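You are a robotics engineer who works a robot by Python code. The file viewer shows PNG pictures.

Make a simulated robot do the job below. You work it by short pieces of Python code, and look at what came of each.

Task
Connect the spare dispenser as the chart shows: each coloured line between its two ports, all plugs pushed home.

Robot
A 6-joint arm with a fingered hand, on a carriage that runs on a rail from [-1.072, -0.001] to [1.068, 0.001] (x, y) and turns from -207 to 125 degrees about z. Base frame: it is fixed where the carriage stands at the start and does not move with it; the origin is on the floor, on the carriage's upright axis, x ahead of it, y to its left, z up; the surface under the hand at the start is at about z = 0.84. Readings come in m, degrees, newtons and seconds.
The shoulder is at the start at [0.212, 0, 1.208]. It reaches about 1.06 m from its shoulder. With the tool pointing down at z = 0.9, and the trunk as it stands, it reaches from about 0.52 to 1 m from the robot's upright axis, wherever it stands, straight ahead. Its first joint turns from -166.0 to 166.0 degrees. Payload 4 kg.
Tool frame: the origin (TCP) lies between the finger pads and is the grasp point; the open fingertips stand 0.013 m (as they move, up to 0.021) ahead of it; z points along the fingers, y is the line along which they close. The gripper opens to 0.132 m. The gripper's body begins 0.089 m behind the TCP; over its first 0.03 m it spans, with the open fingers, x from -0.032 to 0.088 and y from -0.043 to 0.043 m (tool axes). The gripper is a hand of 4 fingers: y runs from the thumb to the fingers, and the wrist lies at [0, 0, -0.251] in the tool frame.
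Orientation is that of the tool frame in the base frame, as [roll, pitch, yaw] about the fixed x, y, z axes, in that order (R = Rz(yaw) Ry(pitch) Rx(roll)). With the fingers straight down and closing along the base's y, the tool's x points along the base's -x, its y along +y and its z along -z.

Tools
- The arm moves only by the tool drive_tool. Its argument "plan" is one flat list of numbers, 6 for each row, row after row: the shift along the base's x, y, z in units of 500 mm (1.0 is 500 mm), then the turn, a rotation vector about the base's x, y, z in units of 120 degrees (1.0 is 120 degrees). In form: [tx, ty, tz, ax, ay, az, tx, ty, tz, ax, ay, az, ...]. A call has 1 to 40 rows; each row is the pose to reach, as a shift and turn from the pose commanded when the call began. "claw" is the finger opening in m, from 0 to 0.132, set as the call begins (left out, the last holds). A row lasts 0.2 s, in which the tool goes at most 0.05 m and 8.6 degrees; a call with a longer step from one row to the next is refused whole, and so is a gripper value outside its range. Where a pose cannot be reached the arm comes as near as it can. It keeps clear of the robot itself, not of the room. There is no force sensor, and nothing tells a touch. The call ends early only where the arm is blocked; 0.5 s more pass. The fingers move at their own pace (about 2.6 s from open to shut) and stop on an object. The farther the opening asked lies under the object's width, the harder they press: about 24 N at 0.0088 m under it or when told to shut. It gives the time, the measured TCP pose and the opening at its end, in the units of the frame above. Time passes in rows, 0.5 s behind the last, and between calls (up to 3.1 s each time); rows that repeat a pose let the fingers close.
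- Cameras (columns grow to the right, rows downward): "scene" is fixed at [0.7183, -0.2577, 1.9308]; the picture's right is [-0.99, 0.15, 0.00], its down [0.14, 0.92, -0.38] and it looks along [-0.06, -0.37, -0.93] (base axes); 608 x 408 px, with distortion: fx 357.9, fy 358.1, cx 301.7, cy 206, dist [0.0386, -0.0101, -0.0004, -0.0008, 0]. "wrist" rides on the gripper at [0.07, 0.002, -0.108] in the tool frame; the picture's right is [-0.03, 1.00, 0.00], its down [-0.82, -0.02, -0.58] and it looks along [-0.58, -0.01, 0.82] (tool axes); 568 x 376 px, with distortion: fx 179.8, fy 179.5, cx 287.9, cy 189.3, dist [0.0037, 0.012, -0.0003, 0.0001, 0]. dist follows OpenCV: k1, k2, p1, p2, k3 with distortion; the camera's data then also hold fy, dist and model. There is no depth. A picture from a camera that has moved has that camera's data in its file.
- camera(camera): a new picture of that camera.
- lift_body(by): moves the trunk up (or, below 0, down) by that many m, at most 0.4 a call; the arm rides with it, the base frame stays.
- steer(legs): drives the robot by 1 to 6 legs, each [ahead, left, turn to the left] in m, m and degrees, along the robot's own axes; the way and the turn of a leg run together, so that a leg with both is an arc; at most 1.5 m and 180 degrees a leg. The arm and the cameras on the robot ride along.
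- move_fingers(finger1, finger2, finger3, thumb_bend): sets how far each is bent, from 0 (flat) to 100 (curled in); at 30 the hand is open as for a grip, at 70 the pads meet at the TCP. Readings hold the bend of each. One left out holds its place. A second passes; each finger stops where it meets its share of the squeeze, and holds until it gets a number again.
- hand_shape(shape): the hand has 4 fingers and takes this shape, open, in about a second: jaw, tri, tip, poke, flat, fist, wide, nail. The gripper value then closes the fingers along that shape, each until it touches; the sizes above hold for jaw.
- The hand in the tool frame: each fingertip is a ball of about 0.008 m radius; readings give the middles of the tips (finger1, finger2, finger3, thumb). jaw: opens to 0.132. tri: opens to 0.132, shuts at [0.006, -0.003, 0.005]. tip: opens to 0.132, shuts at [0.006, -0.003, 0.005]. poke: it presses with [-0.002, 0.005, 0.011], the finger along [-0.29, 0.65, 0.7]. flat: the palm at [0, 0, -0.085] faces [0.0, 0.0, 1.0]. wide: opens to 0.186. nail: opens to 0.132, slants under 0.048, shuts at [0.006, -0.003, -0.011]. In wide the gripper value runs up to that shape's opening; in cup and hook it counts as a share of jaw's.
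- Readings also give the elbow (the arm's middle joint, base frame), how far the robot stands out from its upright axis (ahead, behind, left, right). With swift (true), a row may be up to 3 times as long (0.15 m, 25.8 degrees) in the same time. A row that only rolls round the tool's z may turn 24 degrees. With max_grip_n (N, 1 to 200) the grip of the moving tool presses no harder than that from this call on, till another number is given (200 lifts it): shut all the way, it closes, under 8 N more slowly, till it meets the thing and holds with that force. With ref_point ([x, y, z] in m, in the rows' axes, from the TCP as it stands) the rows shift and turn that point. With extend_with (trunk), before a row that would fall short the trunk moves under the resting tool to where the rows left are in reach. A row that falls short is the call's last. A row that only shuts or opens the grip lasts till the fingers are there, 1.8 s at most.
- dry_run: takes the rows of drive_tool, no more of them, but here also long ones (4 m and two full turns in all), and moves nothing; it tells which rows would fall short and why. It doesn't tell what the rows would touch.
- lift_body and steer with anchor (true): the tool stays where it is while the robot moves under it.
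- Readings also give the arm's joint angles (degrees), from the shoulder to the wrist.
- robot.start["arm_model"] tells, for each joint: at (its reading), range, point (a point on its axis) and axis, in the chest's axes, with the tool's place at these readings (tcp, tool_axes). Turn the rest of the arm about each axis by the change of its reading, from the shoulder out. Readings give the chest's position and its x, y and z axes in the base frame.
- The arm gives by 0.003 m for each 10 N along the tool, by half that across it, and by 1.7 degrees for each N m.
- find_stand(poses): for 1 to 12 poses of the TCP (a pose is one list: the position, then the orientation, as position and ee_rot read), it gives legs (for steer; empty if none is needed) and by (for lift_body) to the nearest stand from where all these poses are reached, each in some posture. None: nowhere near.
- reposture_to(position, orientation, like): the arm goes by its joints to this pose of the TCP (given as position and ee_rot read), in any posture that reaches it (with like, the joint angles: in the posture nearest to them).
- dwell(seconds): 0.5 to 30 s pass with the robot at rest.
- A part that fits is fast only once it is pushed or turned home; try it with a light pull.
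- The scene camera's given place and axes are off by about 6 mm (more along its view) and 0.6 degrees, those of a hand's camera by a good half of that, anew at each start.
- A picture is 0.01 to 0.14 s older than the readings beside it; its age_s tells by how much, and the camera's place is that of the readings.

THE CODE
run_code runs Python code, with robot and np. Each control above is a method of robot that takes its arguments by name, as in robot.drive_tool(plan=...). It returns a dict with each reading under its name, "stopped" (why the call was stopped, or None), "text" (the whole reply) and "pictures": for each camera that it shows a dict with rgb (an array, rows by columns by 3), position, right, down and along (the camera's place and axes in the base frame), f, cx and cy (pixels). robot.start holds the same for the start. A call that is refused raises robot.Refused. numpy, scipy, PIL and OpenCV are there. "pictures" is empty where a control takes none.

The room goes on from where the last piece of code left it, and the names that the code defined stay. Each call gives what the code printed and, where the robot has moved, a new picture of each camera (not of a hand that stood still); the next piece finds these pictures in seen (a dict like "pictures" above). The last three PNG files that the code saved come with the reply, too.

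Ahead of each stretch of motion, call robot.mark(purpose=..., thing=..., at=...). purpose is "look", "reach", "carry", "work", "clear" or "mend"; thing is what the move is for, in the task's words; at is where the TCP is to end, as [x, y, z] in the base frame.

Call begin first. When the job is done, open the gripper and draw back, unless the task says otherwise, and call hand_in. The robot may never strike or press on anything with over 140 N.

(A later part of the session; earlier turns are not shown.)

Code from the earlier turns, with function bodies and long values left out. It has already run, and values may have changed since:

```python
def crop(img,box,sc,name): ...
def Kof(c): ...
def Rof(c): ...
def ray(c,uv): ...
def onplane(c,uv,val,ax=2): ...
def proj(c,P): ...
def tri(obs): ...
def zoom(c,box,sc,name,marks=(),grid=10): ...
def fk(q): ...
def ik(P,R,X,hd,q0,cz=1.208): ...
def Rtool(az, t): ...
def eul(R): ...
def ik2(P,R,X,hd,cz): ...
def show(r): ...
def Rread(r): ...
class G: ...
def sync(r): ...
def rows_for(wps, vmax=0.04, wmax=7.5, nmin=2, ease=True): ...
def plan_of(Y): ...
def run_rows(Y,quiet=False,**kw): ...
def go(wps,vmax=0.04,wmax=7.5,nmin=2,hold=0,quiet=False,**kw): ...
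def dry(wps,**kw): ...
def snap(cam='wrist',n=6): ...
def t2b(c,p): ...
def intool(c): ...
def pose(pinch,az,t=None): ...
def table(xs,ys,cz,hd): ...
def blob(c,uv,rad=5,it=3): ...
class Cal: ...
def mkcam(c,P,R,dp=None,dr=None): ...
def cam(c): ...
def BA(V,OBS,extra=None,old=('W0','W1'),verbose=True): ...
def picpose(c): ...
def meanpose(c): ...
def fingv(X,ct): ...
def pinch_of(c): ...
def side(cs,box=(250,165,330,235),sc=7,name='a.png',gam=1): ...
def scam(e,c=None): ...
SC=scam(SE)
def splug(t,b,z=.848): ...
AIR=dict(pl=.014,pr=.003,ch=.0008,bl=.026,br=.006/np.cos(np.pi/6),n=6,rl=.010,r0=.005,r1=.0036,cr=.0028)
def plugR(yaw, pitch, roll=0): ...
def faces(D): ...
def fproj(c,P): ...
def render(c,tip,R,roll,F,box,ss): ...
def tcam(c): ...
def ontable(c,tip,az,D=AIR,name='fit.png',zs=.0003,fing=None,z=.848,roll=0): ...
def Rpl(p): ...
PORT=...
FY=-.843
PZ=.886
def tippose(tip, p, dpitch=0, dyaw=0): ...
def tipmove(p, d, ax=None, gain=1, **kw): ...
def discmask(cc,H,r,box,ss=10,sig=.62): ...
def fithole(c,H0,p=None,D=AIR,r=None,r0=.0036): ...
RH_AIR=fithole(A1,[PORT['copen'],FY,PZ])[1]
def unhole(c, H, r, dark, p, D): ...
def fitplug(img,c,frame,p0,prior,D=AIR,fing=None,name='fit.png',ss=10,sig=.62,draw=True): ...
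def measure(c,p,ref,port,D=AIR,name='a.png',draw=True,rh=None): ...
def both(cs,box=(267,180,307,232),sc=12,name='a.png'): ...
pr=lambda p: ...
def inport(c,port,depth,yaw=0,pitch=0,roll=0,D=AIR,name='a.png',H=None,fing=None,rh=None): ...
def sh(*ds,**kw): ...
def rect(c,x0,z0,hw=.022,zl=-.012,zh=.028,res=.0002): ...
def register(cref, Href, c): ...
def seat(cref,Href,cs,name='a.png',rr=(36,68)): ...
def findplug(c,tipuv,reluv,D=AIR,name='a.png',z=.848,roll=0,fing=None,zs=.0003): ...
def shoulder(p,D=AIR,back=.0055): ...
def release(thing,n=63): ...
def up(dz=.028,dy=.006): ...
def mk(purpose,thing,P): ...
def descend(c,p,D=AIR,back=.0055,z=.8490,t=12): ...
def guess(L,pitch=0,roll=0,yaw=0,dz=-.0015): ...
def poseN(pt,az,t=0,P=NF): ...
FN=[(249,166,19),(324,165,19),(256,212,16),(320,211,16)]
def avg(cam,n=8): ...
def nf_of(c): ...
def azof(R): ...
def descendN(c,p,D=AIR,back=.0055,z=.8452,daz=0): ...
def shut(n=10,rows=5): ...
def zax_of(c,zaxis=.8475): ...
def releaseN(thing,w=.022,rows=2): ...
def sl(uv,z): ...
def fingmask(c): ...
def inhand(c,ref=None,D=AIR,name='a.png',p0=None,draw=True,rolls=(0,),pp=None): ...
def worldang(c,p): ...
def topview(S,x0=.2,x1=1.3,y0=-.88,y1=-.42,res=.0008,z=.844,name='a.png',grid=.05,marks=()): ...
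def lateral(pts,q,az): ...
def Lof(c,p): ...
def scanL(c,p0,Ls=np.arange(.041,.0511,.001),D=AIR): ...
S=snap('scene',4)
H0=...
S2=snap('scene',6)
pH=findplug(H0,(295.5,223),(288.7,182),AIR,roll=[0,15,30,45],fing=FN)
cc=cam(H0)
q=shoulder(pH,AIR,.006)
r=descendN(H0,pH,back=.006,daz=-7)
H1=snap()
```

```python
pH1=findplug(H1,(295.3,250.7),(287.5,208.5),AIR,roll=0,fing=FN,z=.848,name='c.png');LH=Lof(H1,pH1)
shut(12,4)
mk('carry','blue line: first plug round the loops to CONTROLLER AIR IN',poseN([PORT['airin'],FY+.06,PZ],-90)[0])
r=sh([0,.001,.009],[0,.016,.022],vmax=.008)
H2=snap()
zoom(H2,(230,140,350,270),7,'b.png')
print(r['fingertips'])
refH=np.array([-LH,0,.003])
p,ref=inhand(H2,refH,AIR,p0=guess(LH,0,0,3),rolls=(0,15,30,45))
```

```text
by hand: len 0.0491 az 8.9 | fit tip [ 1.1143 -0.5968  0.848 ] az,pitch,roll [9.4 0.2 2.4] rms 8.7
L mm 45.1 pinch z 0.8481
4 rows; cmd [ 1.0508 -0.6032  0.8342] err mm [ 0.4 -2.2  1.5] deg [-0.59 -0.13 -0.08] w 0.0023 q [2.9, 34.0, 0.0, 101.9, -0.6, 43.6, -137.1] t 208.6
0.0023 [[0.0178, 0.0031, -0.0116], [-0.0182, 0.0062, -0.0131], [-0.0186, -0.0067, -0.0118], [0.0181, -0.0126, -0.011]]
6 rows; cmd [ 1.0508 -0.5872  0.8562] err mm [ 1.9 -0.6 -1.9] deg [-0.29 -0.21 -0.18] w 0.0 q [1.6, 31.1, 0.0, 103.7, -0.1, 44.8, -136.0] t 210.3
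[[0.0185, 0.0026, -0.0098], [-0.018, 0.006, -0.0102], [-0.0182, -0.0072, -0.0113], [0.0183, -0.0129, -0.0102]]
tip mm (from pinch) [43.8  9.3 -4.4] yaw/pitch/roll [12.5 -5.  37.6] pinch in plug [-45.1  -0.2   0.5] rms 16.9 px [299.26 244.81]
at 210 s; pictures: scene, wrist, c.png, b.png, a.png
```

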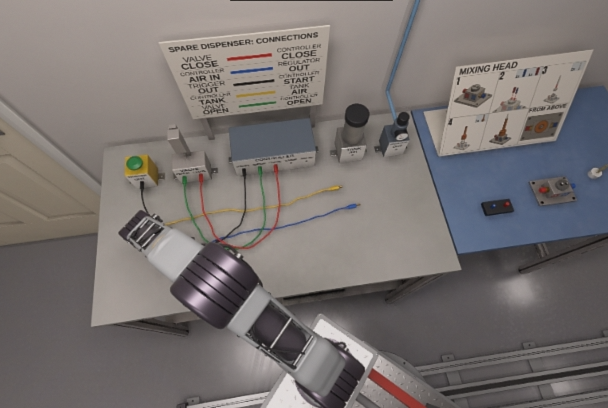

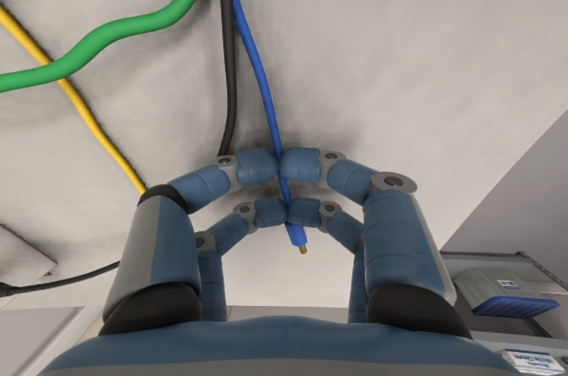

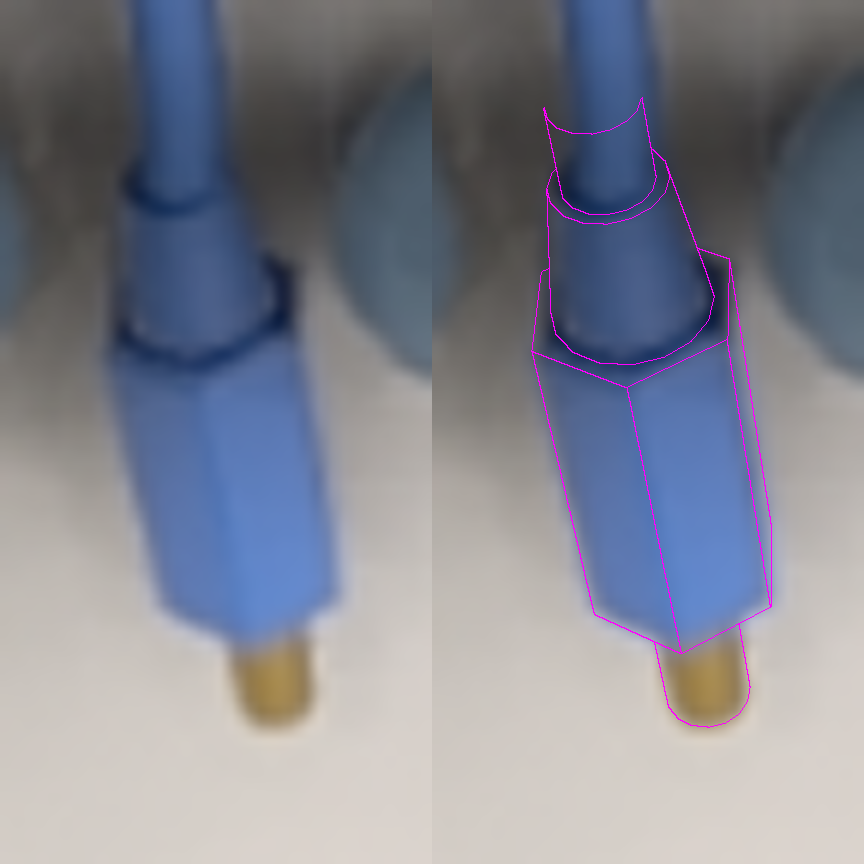

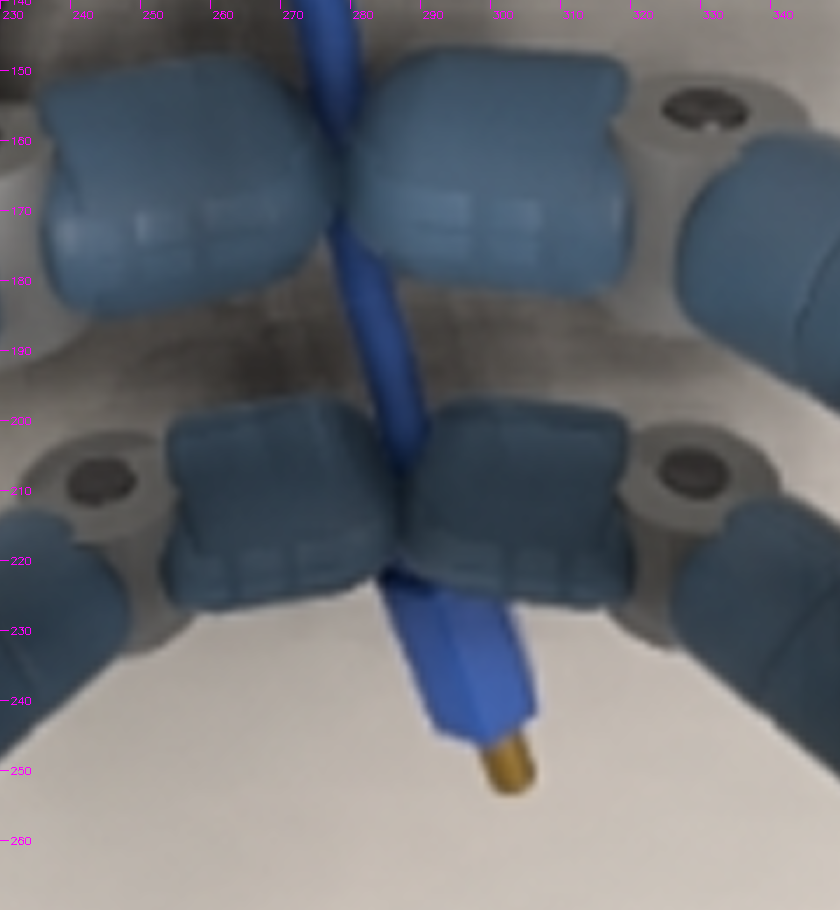

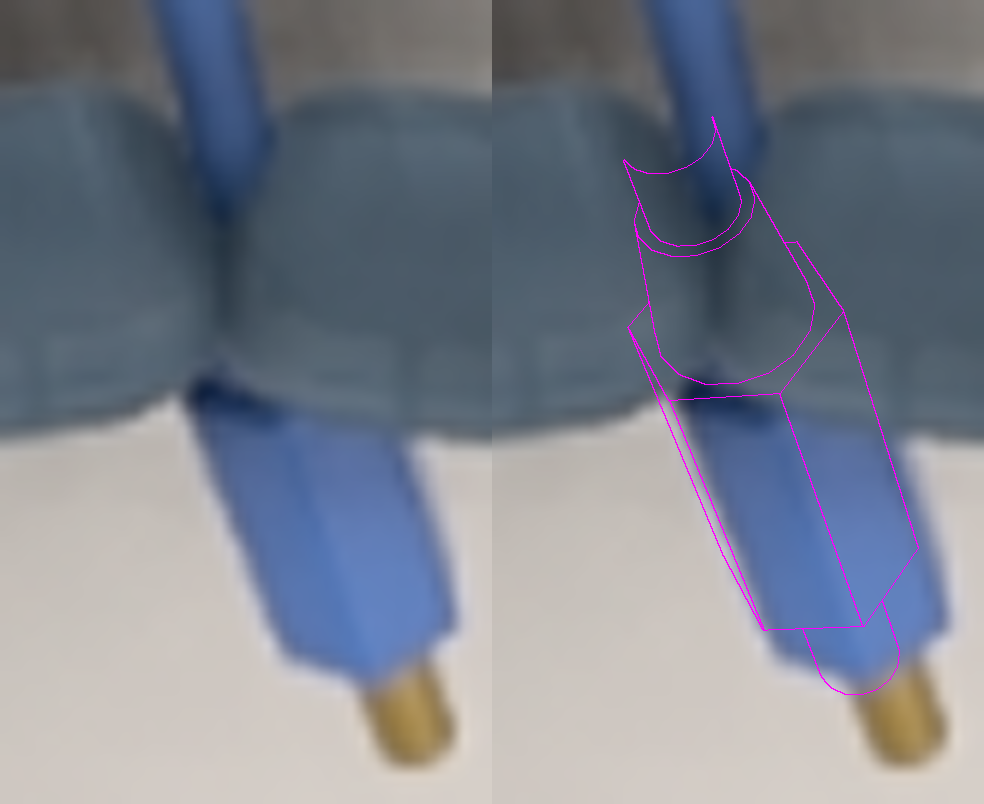

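```python
refH=np.array([-.046,0,.003])
p,ref=inhand(H2,refH,AIR,p0=guess(.046,1,0,14,-.001),rolls=(0,15))
W=[poseN([1.05,-.535,.885],-10),poseN([.95,-.495,.925],-30),poseN([.80,-.50,1.0],-60),poseN([.67,-.575,1.01],-90)]
dry(W,vmax=.035)
for P,R in W: print(ik2(P,R,.425,-42,1.0))
```

```text
tip mm (from pinch) [44.3 12.4  1.3] yaw/pitch/roll [14.3  1.1 -2.7] pinch in plug [-46.2  -1.6  -0.4] rms 10.3 px [303.18 250.73]
every row is in reach
fingertips at the last pose, as now bent (base frame): [[0.674, -0.54, 1.008], [0.677, -0.576, 1.009], [0.664, -0.576, 1.009], [0.658, -0.54, 1.008]]
(array([  -1.057 ,   34.7476,    0.    ,   93.3184,   -0.0018,   51.9446, -120.9435]), np.float64(1.4628859679177708e-07))
(array([   2.3767,   20.1758,    0.    ,  111.2756,   -0.0018,   48.5595, -104.3773]), np.float64(2.238638163731821e-10))
(array([ 16.6931,   3.8531,   0.    , 120.6639,  -0.0023,  55.4941, -88.6932]), np.float64(6.747216452773763e-07))
(array([ 36.1184,   6.1134,   0.    , 116.1824,  -0.0024,  57.7155, -78.1183]), np.float64(1.6965353577536035e-07))
at 210 s; pictures: scene, wrist, a.png
```

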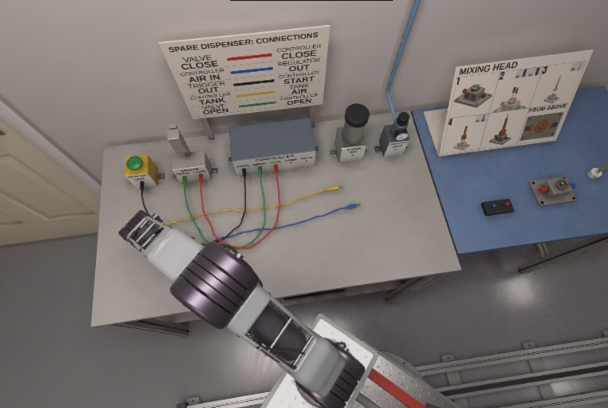

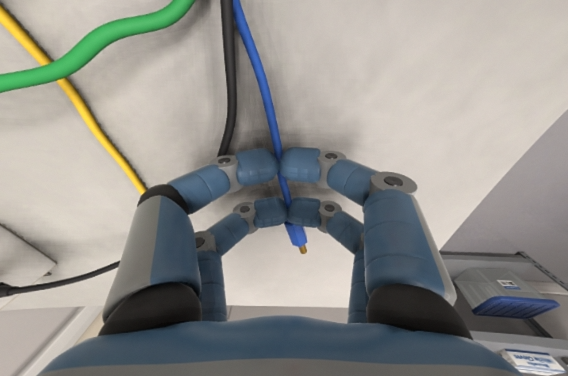

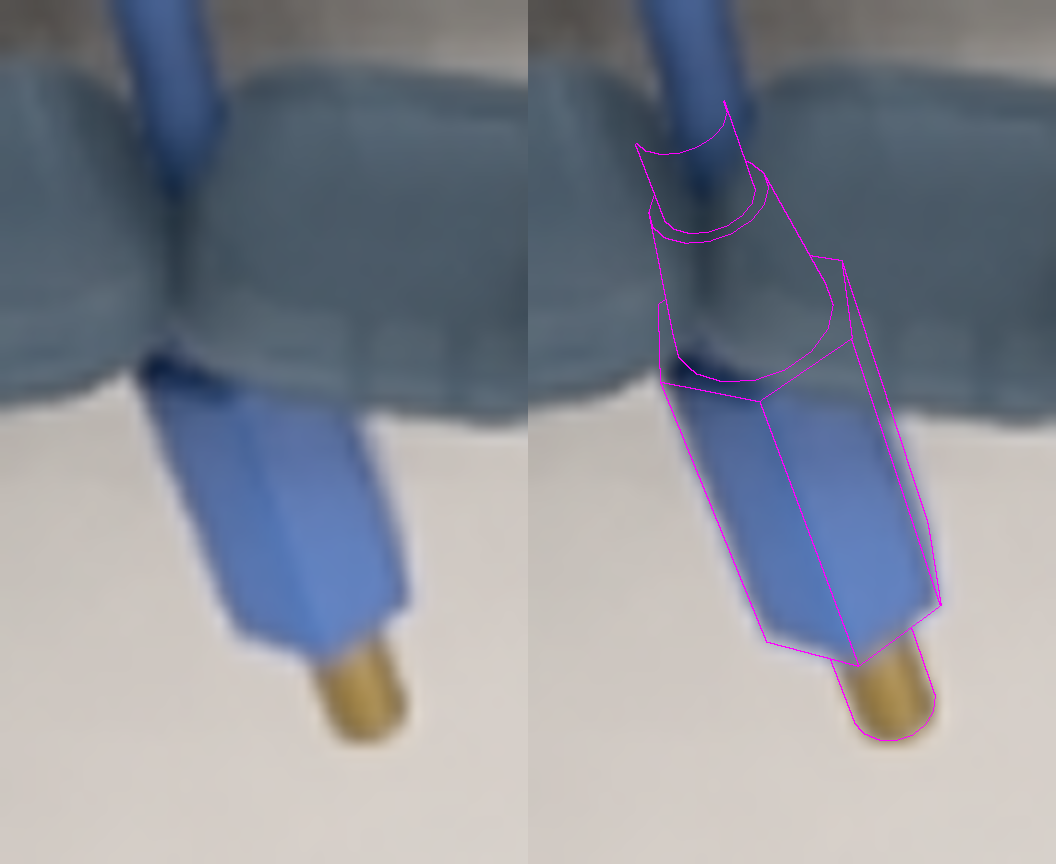

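```python
r=go(W,vmax=.033)
H3=snap(n=3);S=snap('scene',4);topview(S,name='b.png')
```

```text
17 rows; cmd [ 0.67  -0.557  0.999] err mm [ 0.7 -0.8 -0.8] deg [-0.2  0.1 -0. ] w 0.0 q [45.2, -3.2, 0.0, 127.2, -0.1, 55.8, -87.1] t 214.2
at 214 s; pictures: scene, wrist, b.png
```

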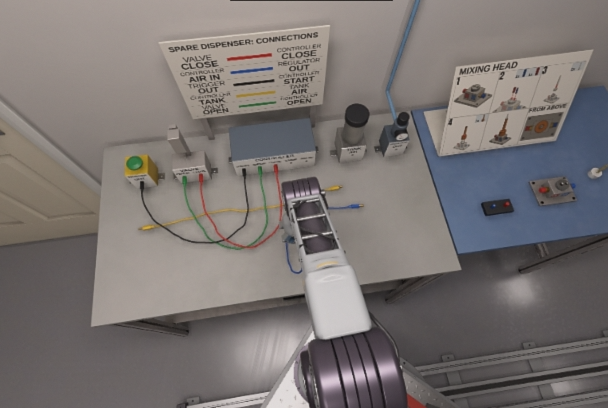

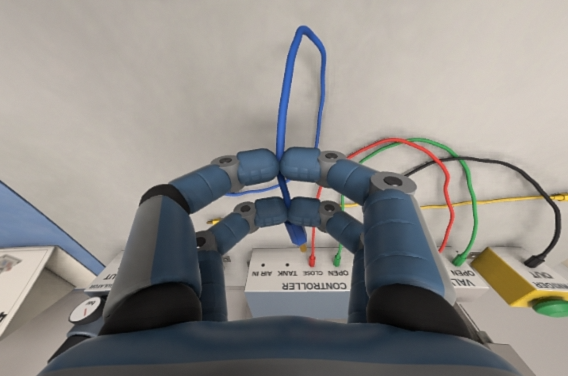

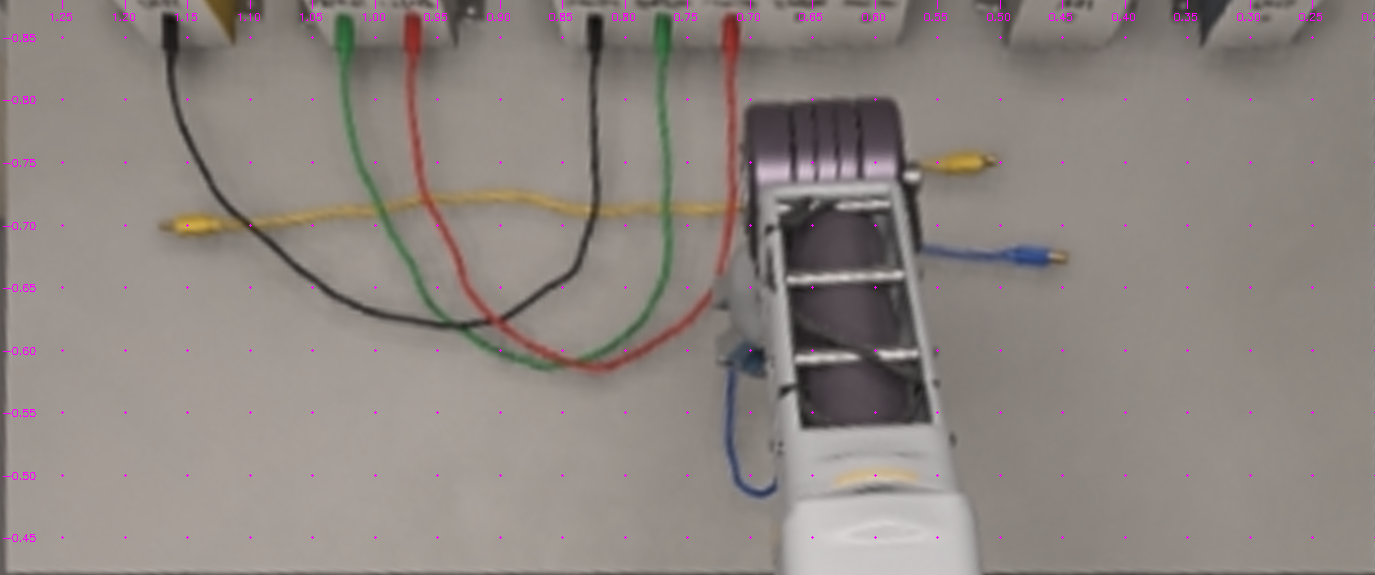

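```python
p,ref=inhand(H3,refH,AIR,p0=p,rolls=(0,),name='c.png')
PORT['airin']=.610
T=tippose([PORT['airin'],FY+.013,PZ+.0003],p)
print(azof(T[1]),T[0])
W=[poseN([.635,-.66,.97],-98),(T[0]+[.003,.04,.018],T[1]),T]
mk('carry','blue line: first plug to CONTROLLER AIR IN',T[0])
t=robot.dry_run(plan=plan_of(rows_for(W,vmax=.035)))['text'];print(t)
if 'every row is in reach' in t and abs(p[3]-14)<6:
    r=go(W,vmax=.033)
    H4=snap()
    p,d,ax=measure(H4,p,refH,'airin',AIR)
    zoom(H4,(220,170,350,300),7,'b.png')
```

```text
tip mm (from pinch) [44.2 12.5 -0.9] yaw/pitch/roll [14.4 -0.5  2.9] pinch in plug [-46.1  -1.9   0.5] rms 12.1 px [303.16 248.47]
-104.4074492279014 [ 0.6134 -0.7668  0.8756]
every row is in reach
fingertips at the last pose, as now bent (base frame): [[0.621, -0.751, 0.884], [0.615, -0.786, 0.886], [0.603, -0.783, 0.885], [0.607, -0.747, 0.885]]
10 rows; cmd [ 0.6134 -0.7668  0.8756] err mm [ 1.2 -0.5  0.2] deg [0.06 0.42 0.1 ] w 0.0 q [51.8, 30.7, 0.0, 100.6, -0.5, 48.3, -79.3] t 216.8
tip mm (from pinch) [44.2 12.3  0.2] yaw/pitch/roll [14.2  1.1  2.2] pinch in plug [-46.1  -1.9   0.7] rms 5.6 px [303.06 249.57]
hole px [304.61 256.71] [ 0.6093 -0.843   0.8868] rms 4.6 | tip-hole mm [ 1.4 12.9  1.5] | world yaw,pitch -0.0 1.6 | tip(cmd)-tip [-0.9  0.2 -0.9]
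at 217 s; pictures: scene, wrist, c.png, a.png, b.png
```

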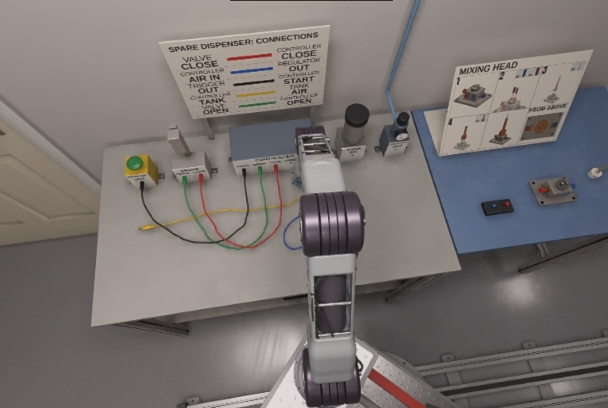

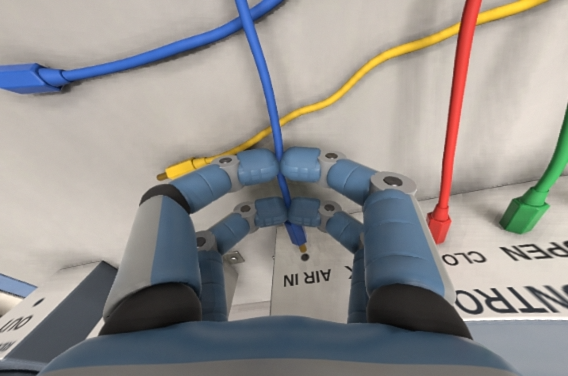

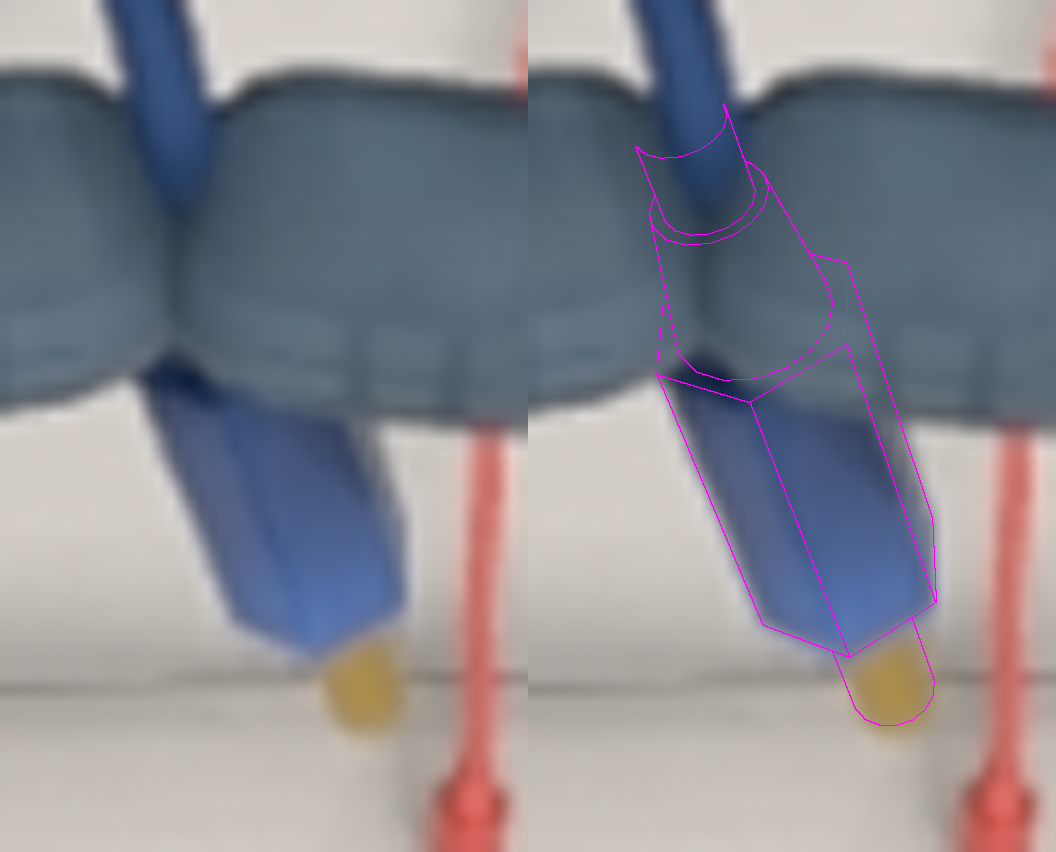

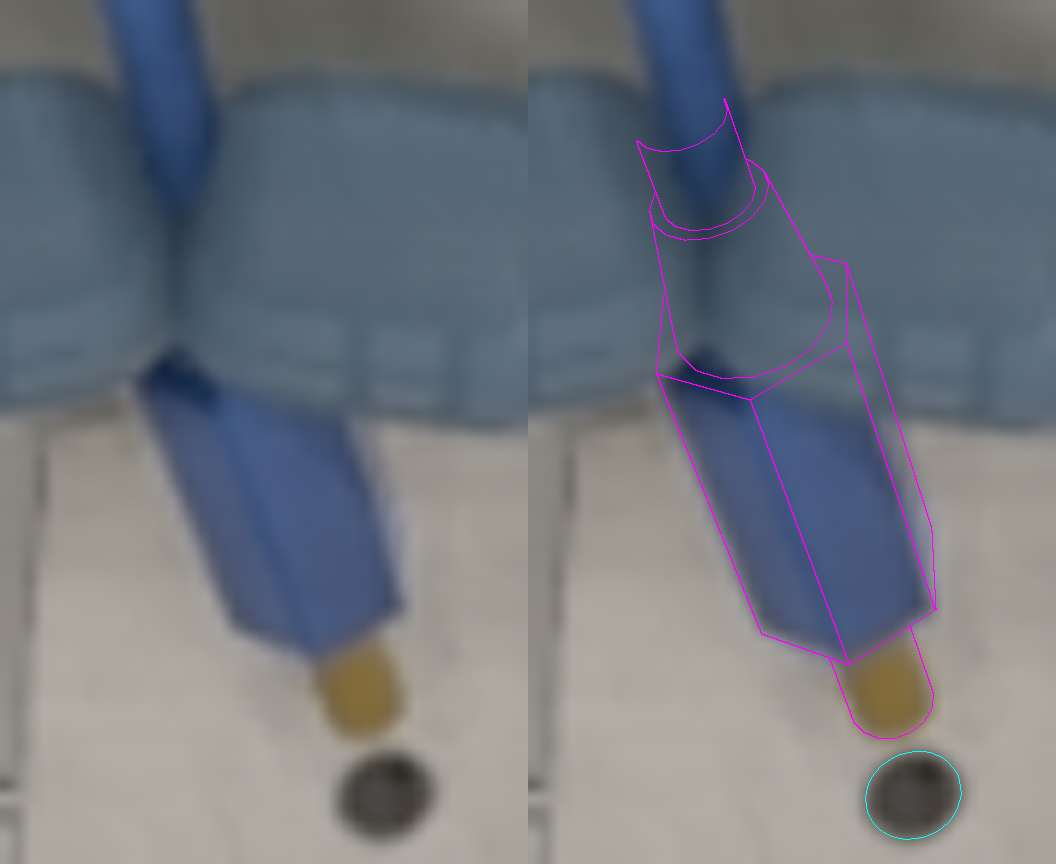

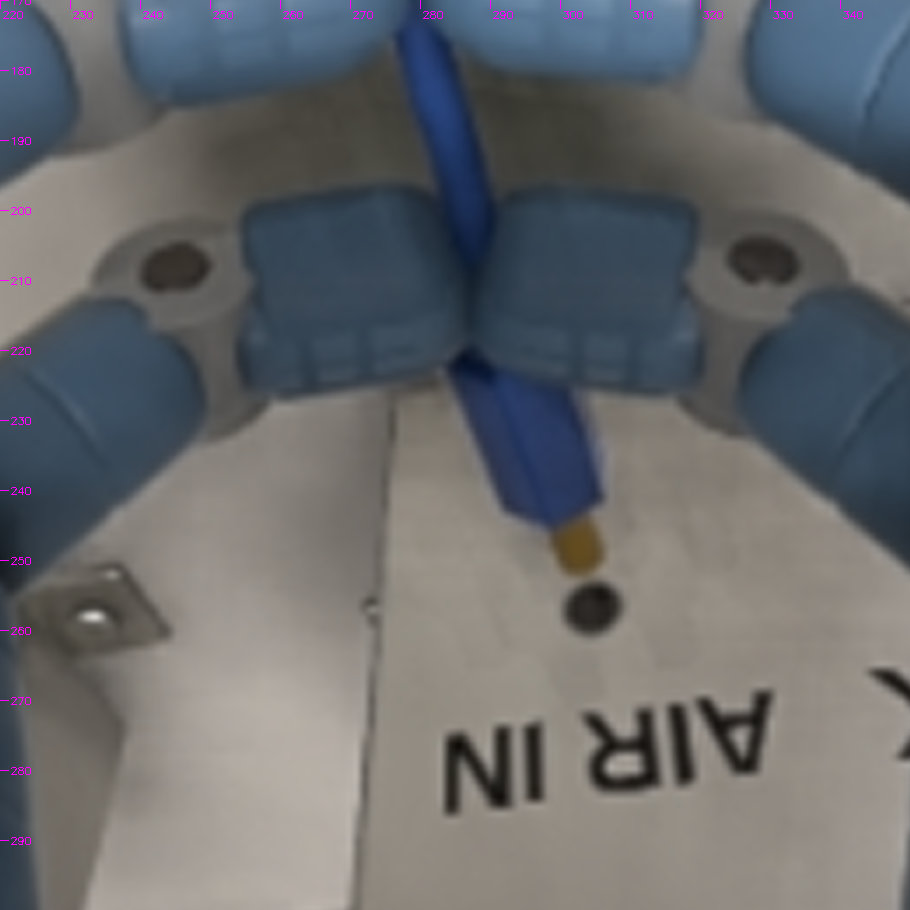

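```python
def toray(c,p,d,port,dist=.0035):
    H=fithole(c,[PORT[port],FY,PZ],r=RH_AIR)[0];v=np.array(cam(c)['position'])-H;v=v/v[1];print('ray',v.round(3))
    go([tipmove(p,v*dist+[0,0,-.0004]-d)],vmax=.008);return H,v
def chk(c0,H,v,c,p,ref,port):
    p,d,ax=measure(c,p,ref,port,AIR)
    H4,_=register(c0,H,c);cc=cam(c);d=cc['tP']+cc['tR']@p[:3]-H4;print('registered tip-hole',(d*1e3).round(1),'off ray',((d-v*d[1])*1e3).round(1));return p,d
HH,v=toray(H4,p,d,'airin',.0042)
H5=snap()
p,d=chk(H4,HH,v,H5,p,refH,'airin')
```

```text
ray [0.173 1.    0.659]
3 rows; cmd [ 0.6127 -0.7754  0.8765] err mm [ 1.   0.2 -2.2] deg [-0.04  0.44  0.1 ] w 0.0 q [51.9, 31.5, 0.0, 99.0, -0.5, 49.0, -79.4] t 217.7
tip mm (from pinch) [44.2 12.3  0.2] yaw/pitch/roll [14.2  1.   1.8] pinch in plug [-46.   -1.9   0.6] rms 5.7 px [303.07 249.56]
hole px [303.94 251.26] [ 0.6091 -0.843   0.8856] rms 3.9 | tip-hole mm [0.2 4.7 1.5] | world yaw,pitch -0.1 1.5 | tip(cmd)-tip [-0.1 -0.4  1.1]
registered tip-hole [0.2 4.7 1.6] off ray [-0.7  0.  -1.5]
at 218 s; pictures: scene, wrist, a.png
```

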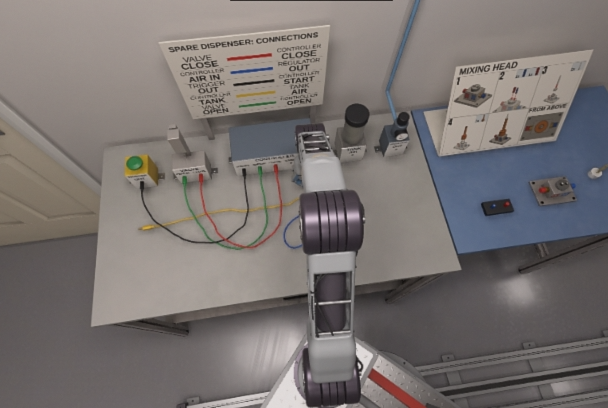

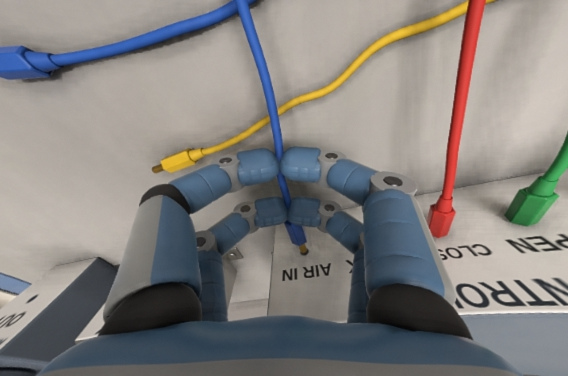

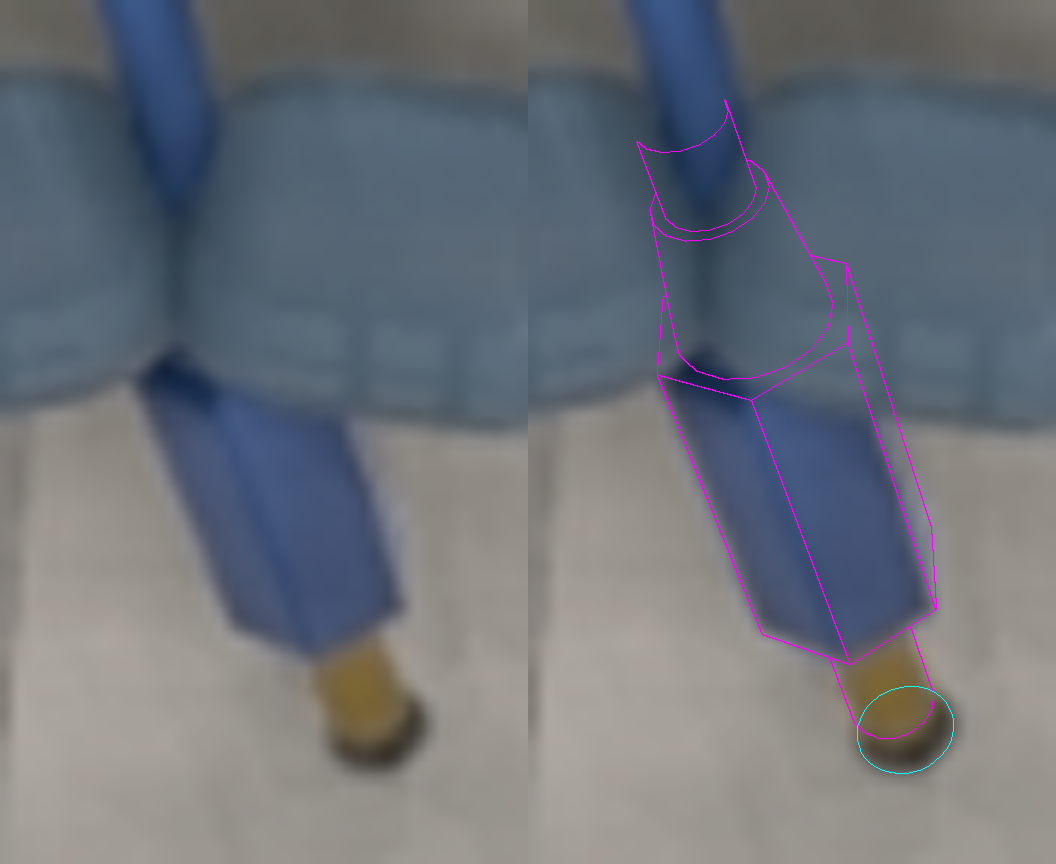

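```python
mk('work','blue line: push plug home in CONTROLLER AIR IN',G.P+[0,-.024,-.0012])
r=sh([0,-.0028,-.0005],[-.0001,-.0047,-.0012],[-.0001,-.0075,-.0012],vmax=.003)
H6=snap()
seat(H4,HH,[H5,H6])
both([H5,H6],(290,236,314,262),20,'b.png')
```

```text
5 rows; cmd [ 0.6126 -0.7829  0.8753] err mm [-0.   0.6 -1.3] deg [-0.04  0.44  0.1 ] w 0.0 q [51.8, 32.4, 0.0, 97.6, -0.5, 49.4, -79.3] t 218.9
[ 0.6092 -0.843   0.8855] 0.98 pinch [ 0.6083 -0.7924  0.8864]
[ 0.61   -0.843   0.8867] 0.97 pinch [ 0.6093 -0.7999  0.8864]
at 221 s; pictures: scene, wrist, a.png, b.png
```

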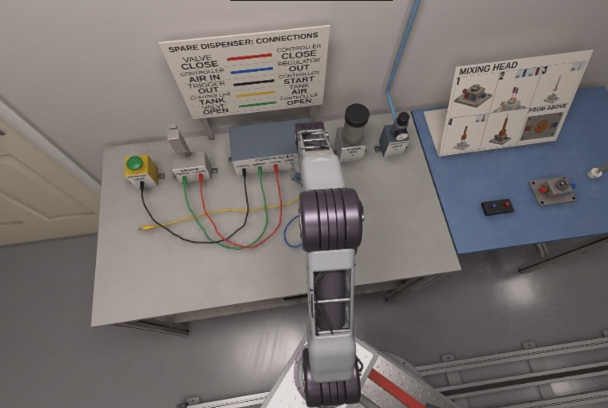

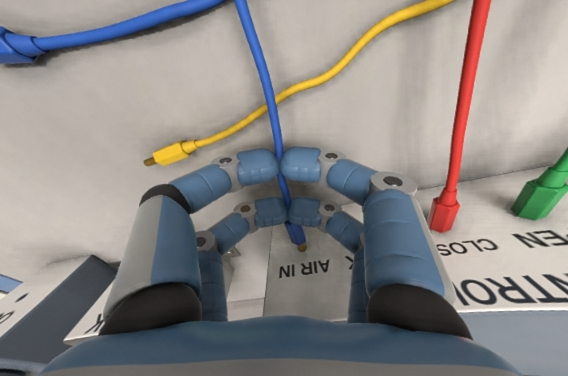

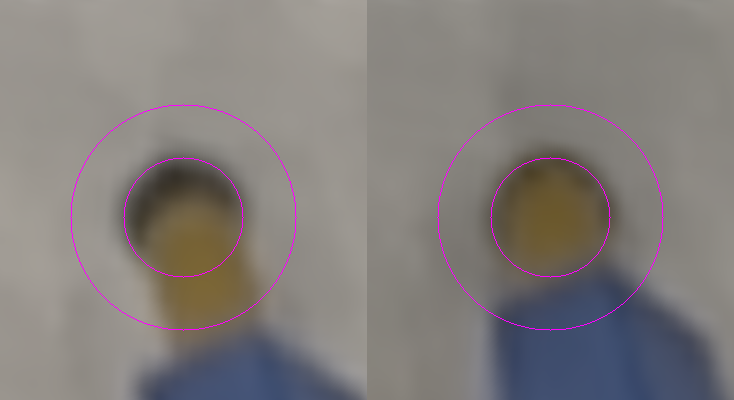

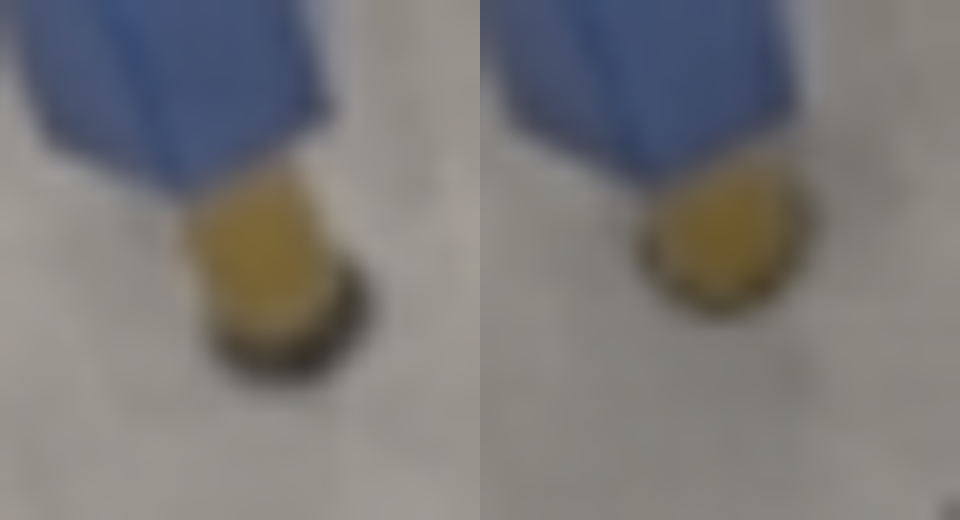

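```python
r=sh([0,-.0005,-.0006],[0,-.005,-.0007],vmax=.003,max_grip_n=200)
H7=snap(n=4)
seat(H4,HH,[H6,H7])
both([H6,H7],(265,195,325,265),8,'b.png')
p2,_=inhand(H7,refH,AIR,p0=p,name='c.png');print(worldang(H7,p2))
```

```text
4 rows; cmd [ 0.6126 -0.7879  0.8746] err mm [ 1.3  1.2 -2.1] deg [-0.04  0.44  0.1 ] w 0.0 q [51.8, 33.0, 0.0, 96.8, -0.5, 49.7, -79.2] t 225.3
[ 0.61   -0.843   0.8867] 0.97 pinch [ 0.6093 -0.7999  0.8864]
[ 0.6106 -0.843   0.8849] 0.96 pinch [ 0.6099 -0.8037  0.8839]
tip mm (from pinch) [44.4 11.5 -1.4] yaw/pitch/roll [15.3 -2.8 -3.2] pinch in plug [-46.    0.3  -0.8] rms 5.6 px [301.9  248.12]
(np.float64(0.9), np.float64(-2.3))
at 225 s; pictures: scene, wrist, a.png, b.png, c.png
```

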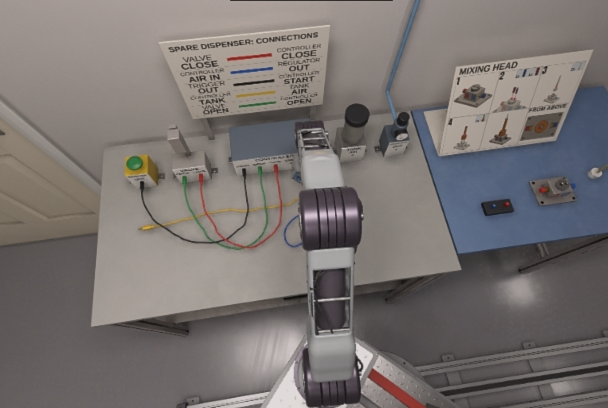

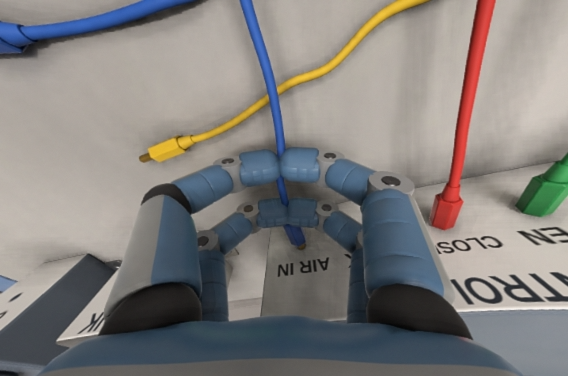

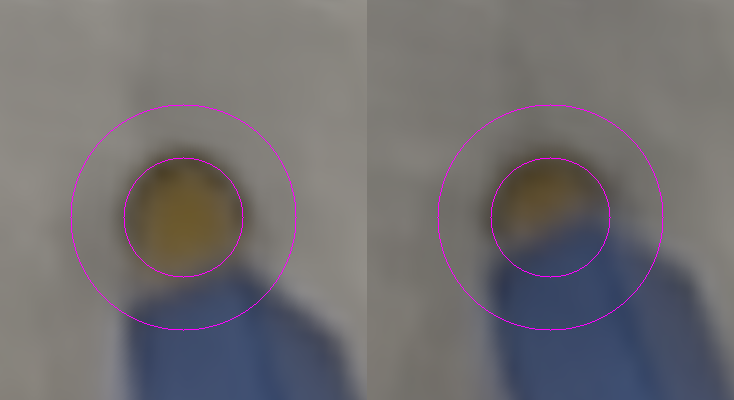

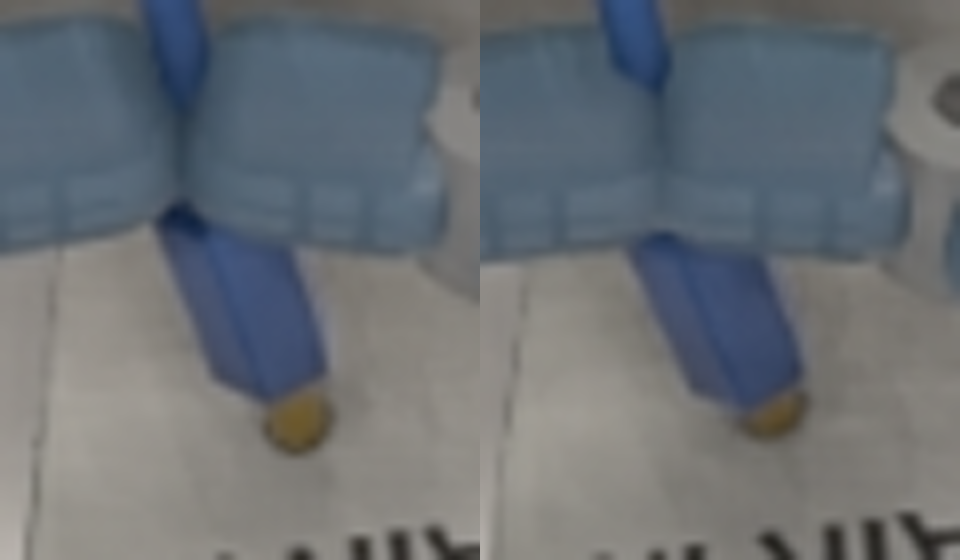

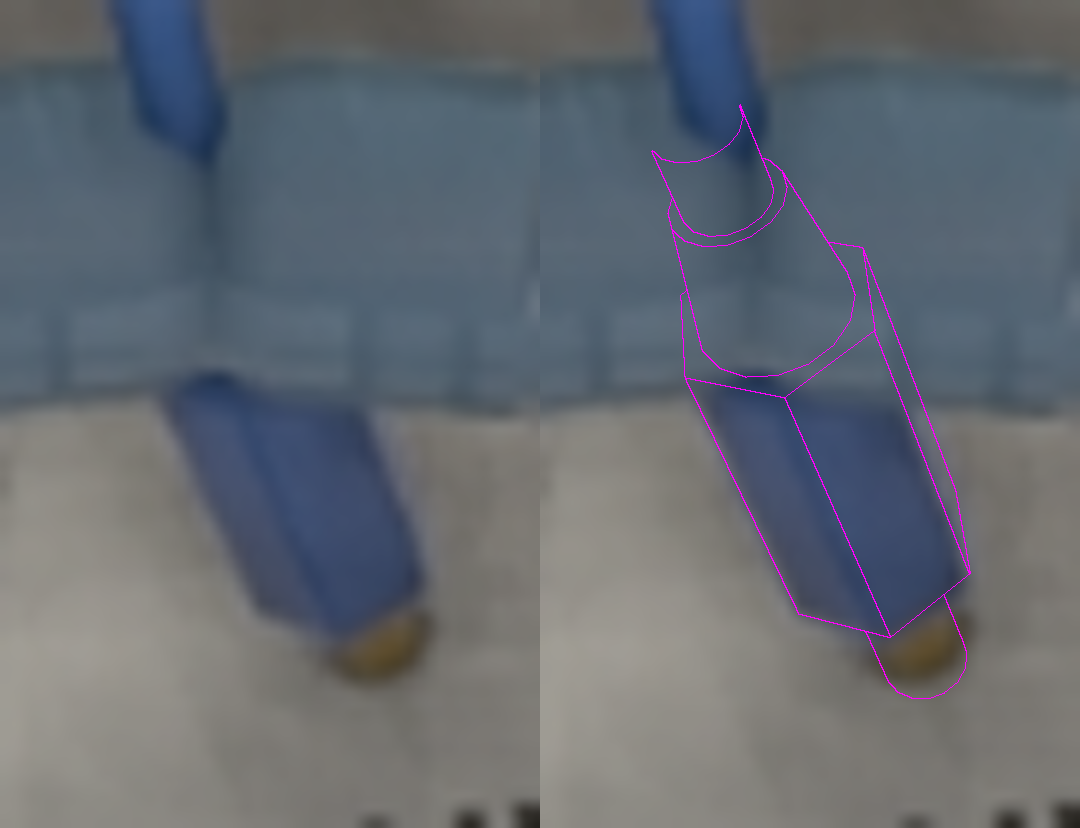

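```python
r=sh([.0008,-.004,.0003],[.001,-.0155,.0005],vmax=.004)
print('lag',(np.array(r['position'])-G.P)*1e3)
H8=snap(n=4)
seat(H4,HH,[H7,H8])
both([H7,H8],(265,195,325,265),8,'b.png')
```

```text
6 rows; cmd [ 0.6136 -0.8034  0.8751] err mm [ 1.7  7.5 -3.1] deg [0.38 0.44 0.  ] w 0.0 q [51.6, 34.3, 0.0, 94.5, -0.5, 51.1, -78.9] t 226.7
lag [ 1.6679  7.5223 -3.0694]
[ 0.6106 -0.843   0.8849] 0.96 pinch [ 0.6099 -0.8037  0.8839]
[ 0.6108 -0.843   0.8867] 0.95 pinch [ 0.6115 -0.8132  0.8844]
at 227 s; pictures: scene, wrist, a.png, b.png
```

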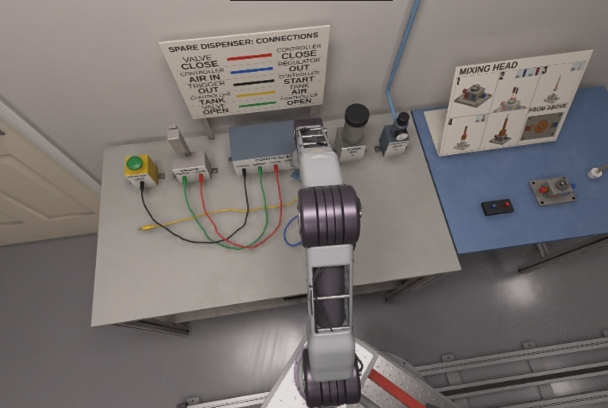

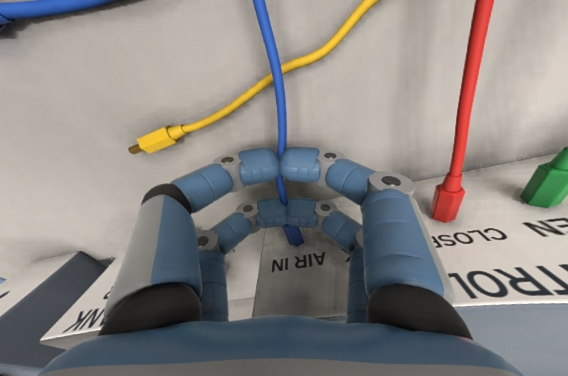

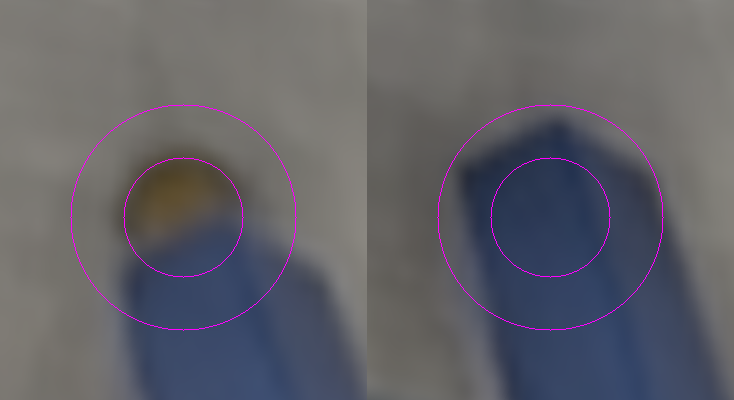

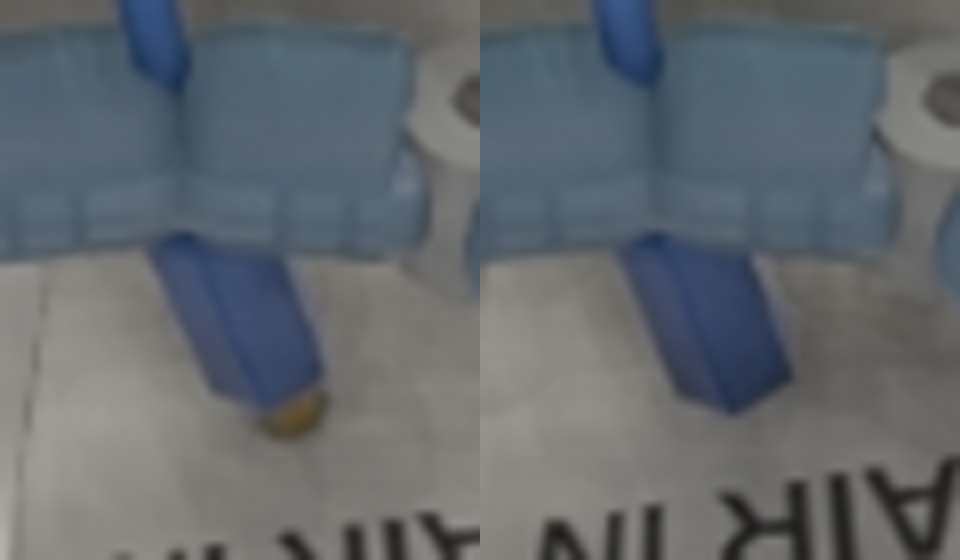

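```python
r=sh([0,-.0013,0],vmax=.004)
lag=np.array(r['position'])-G.P;print('lag',lag*1e3)
H9=snap(n=2)
mk('work','blue line: light pull on plug in CONTROLLER AIR IN',G.P+[0,lag[1]+.002,0])
r=sh([0,lag[1]+.002,0],vmax=.005)
print('lag',(np.array(r['position'])-G.P)*1e3)
H10=snap(n=3)
seat(H4,HH,[H8,H9,H10])
S=snap('scene',4);topview(S,name='b.png')
cc=cam(H5);print([onplane(cc,uv,.848).round(3) for uv in[(50,62),(22,62),(150,38),(240,8)]])
```

```text
2 rows; cmd [ 0.6136 -0.8047  0.8751] err mm [ 1.7  8.7 -3.3] deg [ 0.38  0.44 -0.1 ] w 0.0 q [51.6, 34.3, 0.0, 94.5, -0.5, 51.1, -78.9] t 227.2
lag [ 1.6679  8.7223 -3.2694]
4 rows; cmd [ 0.6136 -0.794   0.8751] err mm [ 1.8 -1.4 -1.9] deg [-0.13  0.46  0.1 ] w 0.0 q [51.6, 33.8, 0.0, 95.2, -0.5, 50.4, -79.0] t 228.2
lag [ 1.7679 -1.4    -1.8694]
[ 0.6108 -0.843   0.8867] 0.95 pinch [ 0.6115 -0.8132  0.8844]
[ 0.6108 -0.843   0.8867] 0.95 pinch [ 0.6115 -0.8132  0.8842]
[ 0.61   -0.843   0.8867] 0.96 pinch [ 0.6104 -0.8123  0.8855]
[array([ 0.497, -0.676,  0.848]), array([ 0.483, -0.673,  0.848]), array([ 0.56 , -0.68 ,  0.848]), array([ 0.613, -0.682,  0.848])]
at 228 s; pictures: scene, wrist, a.png, b.png
```

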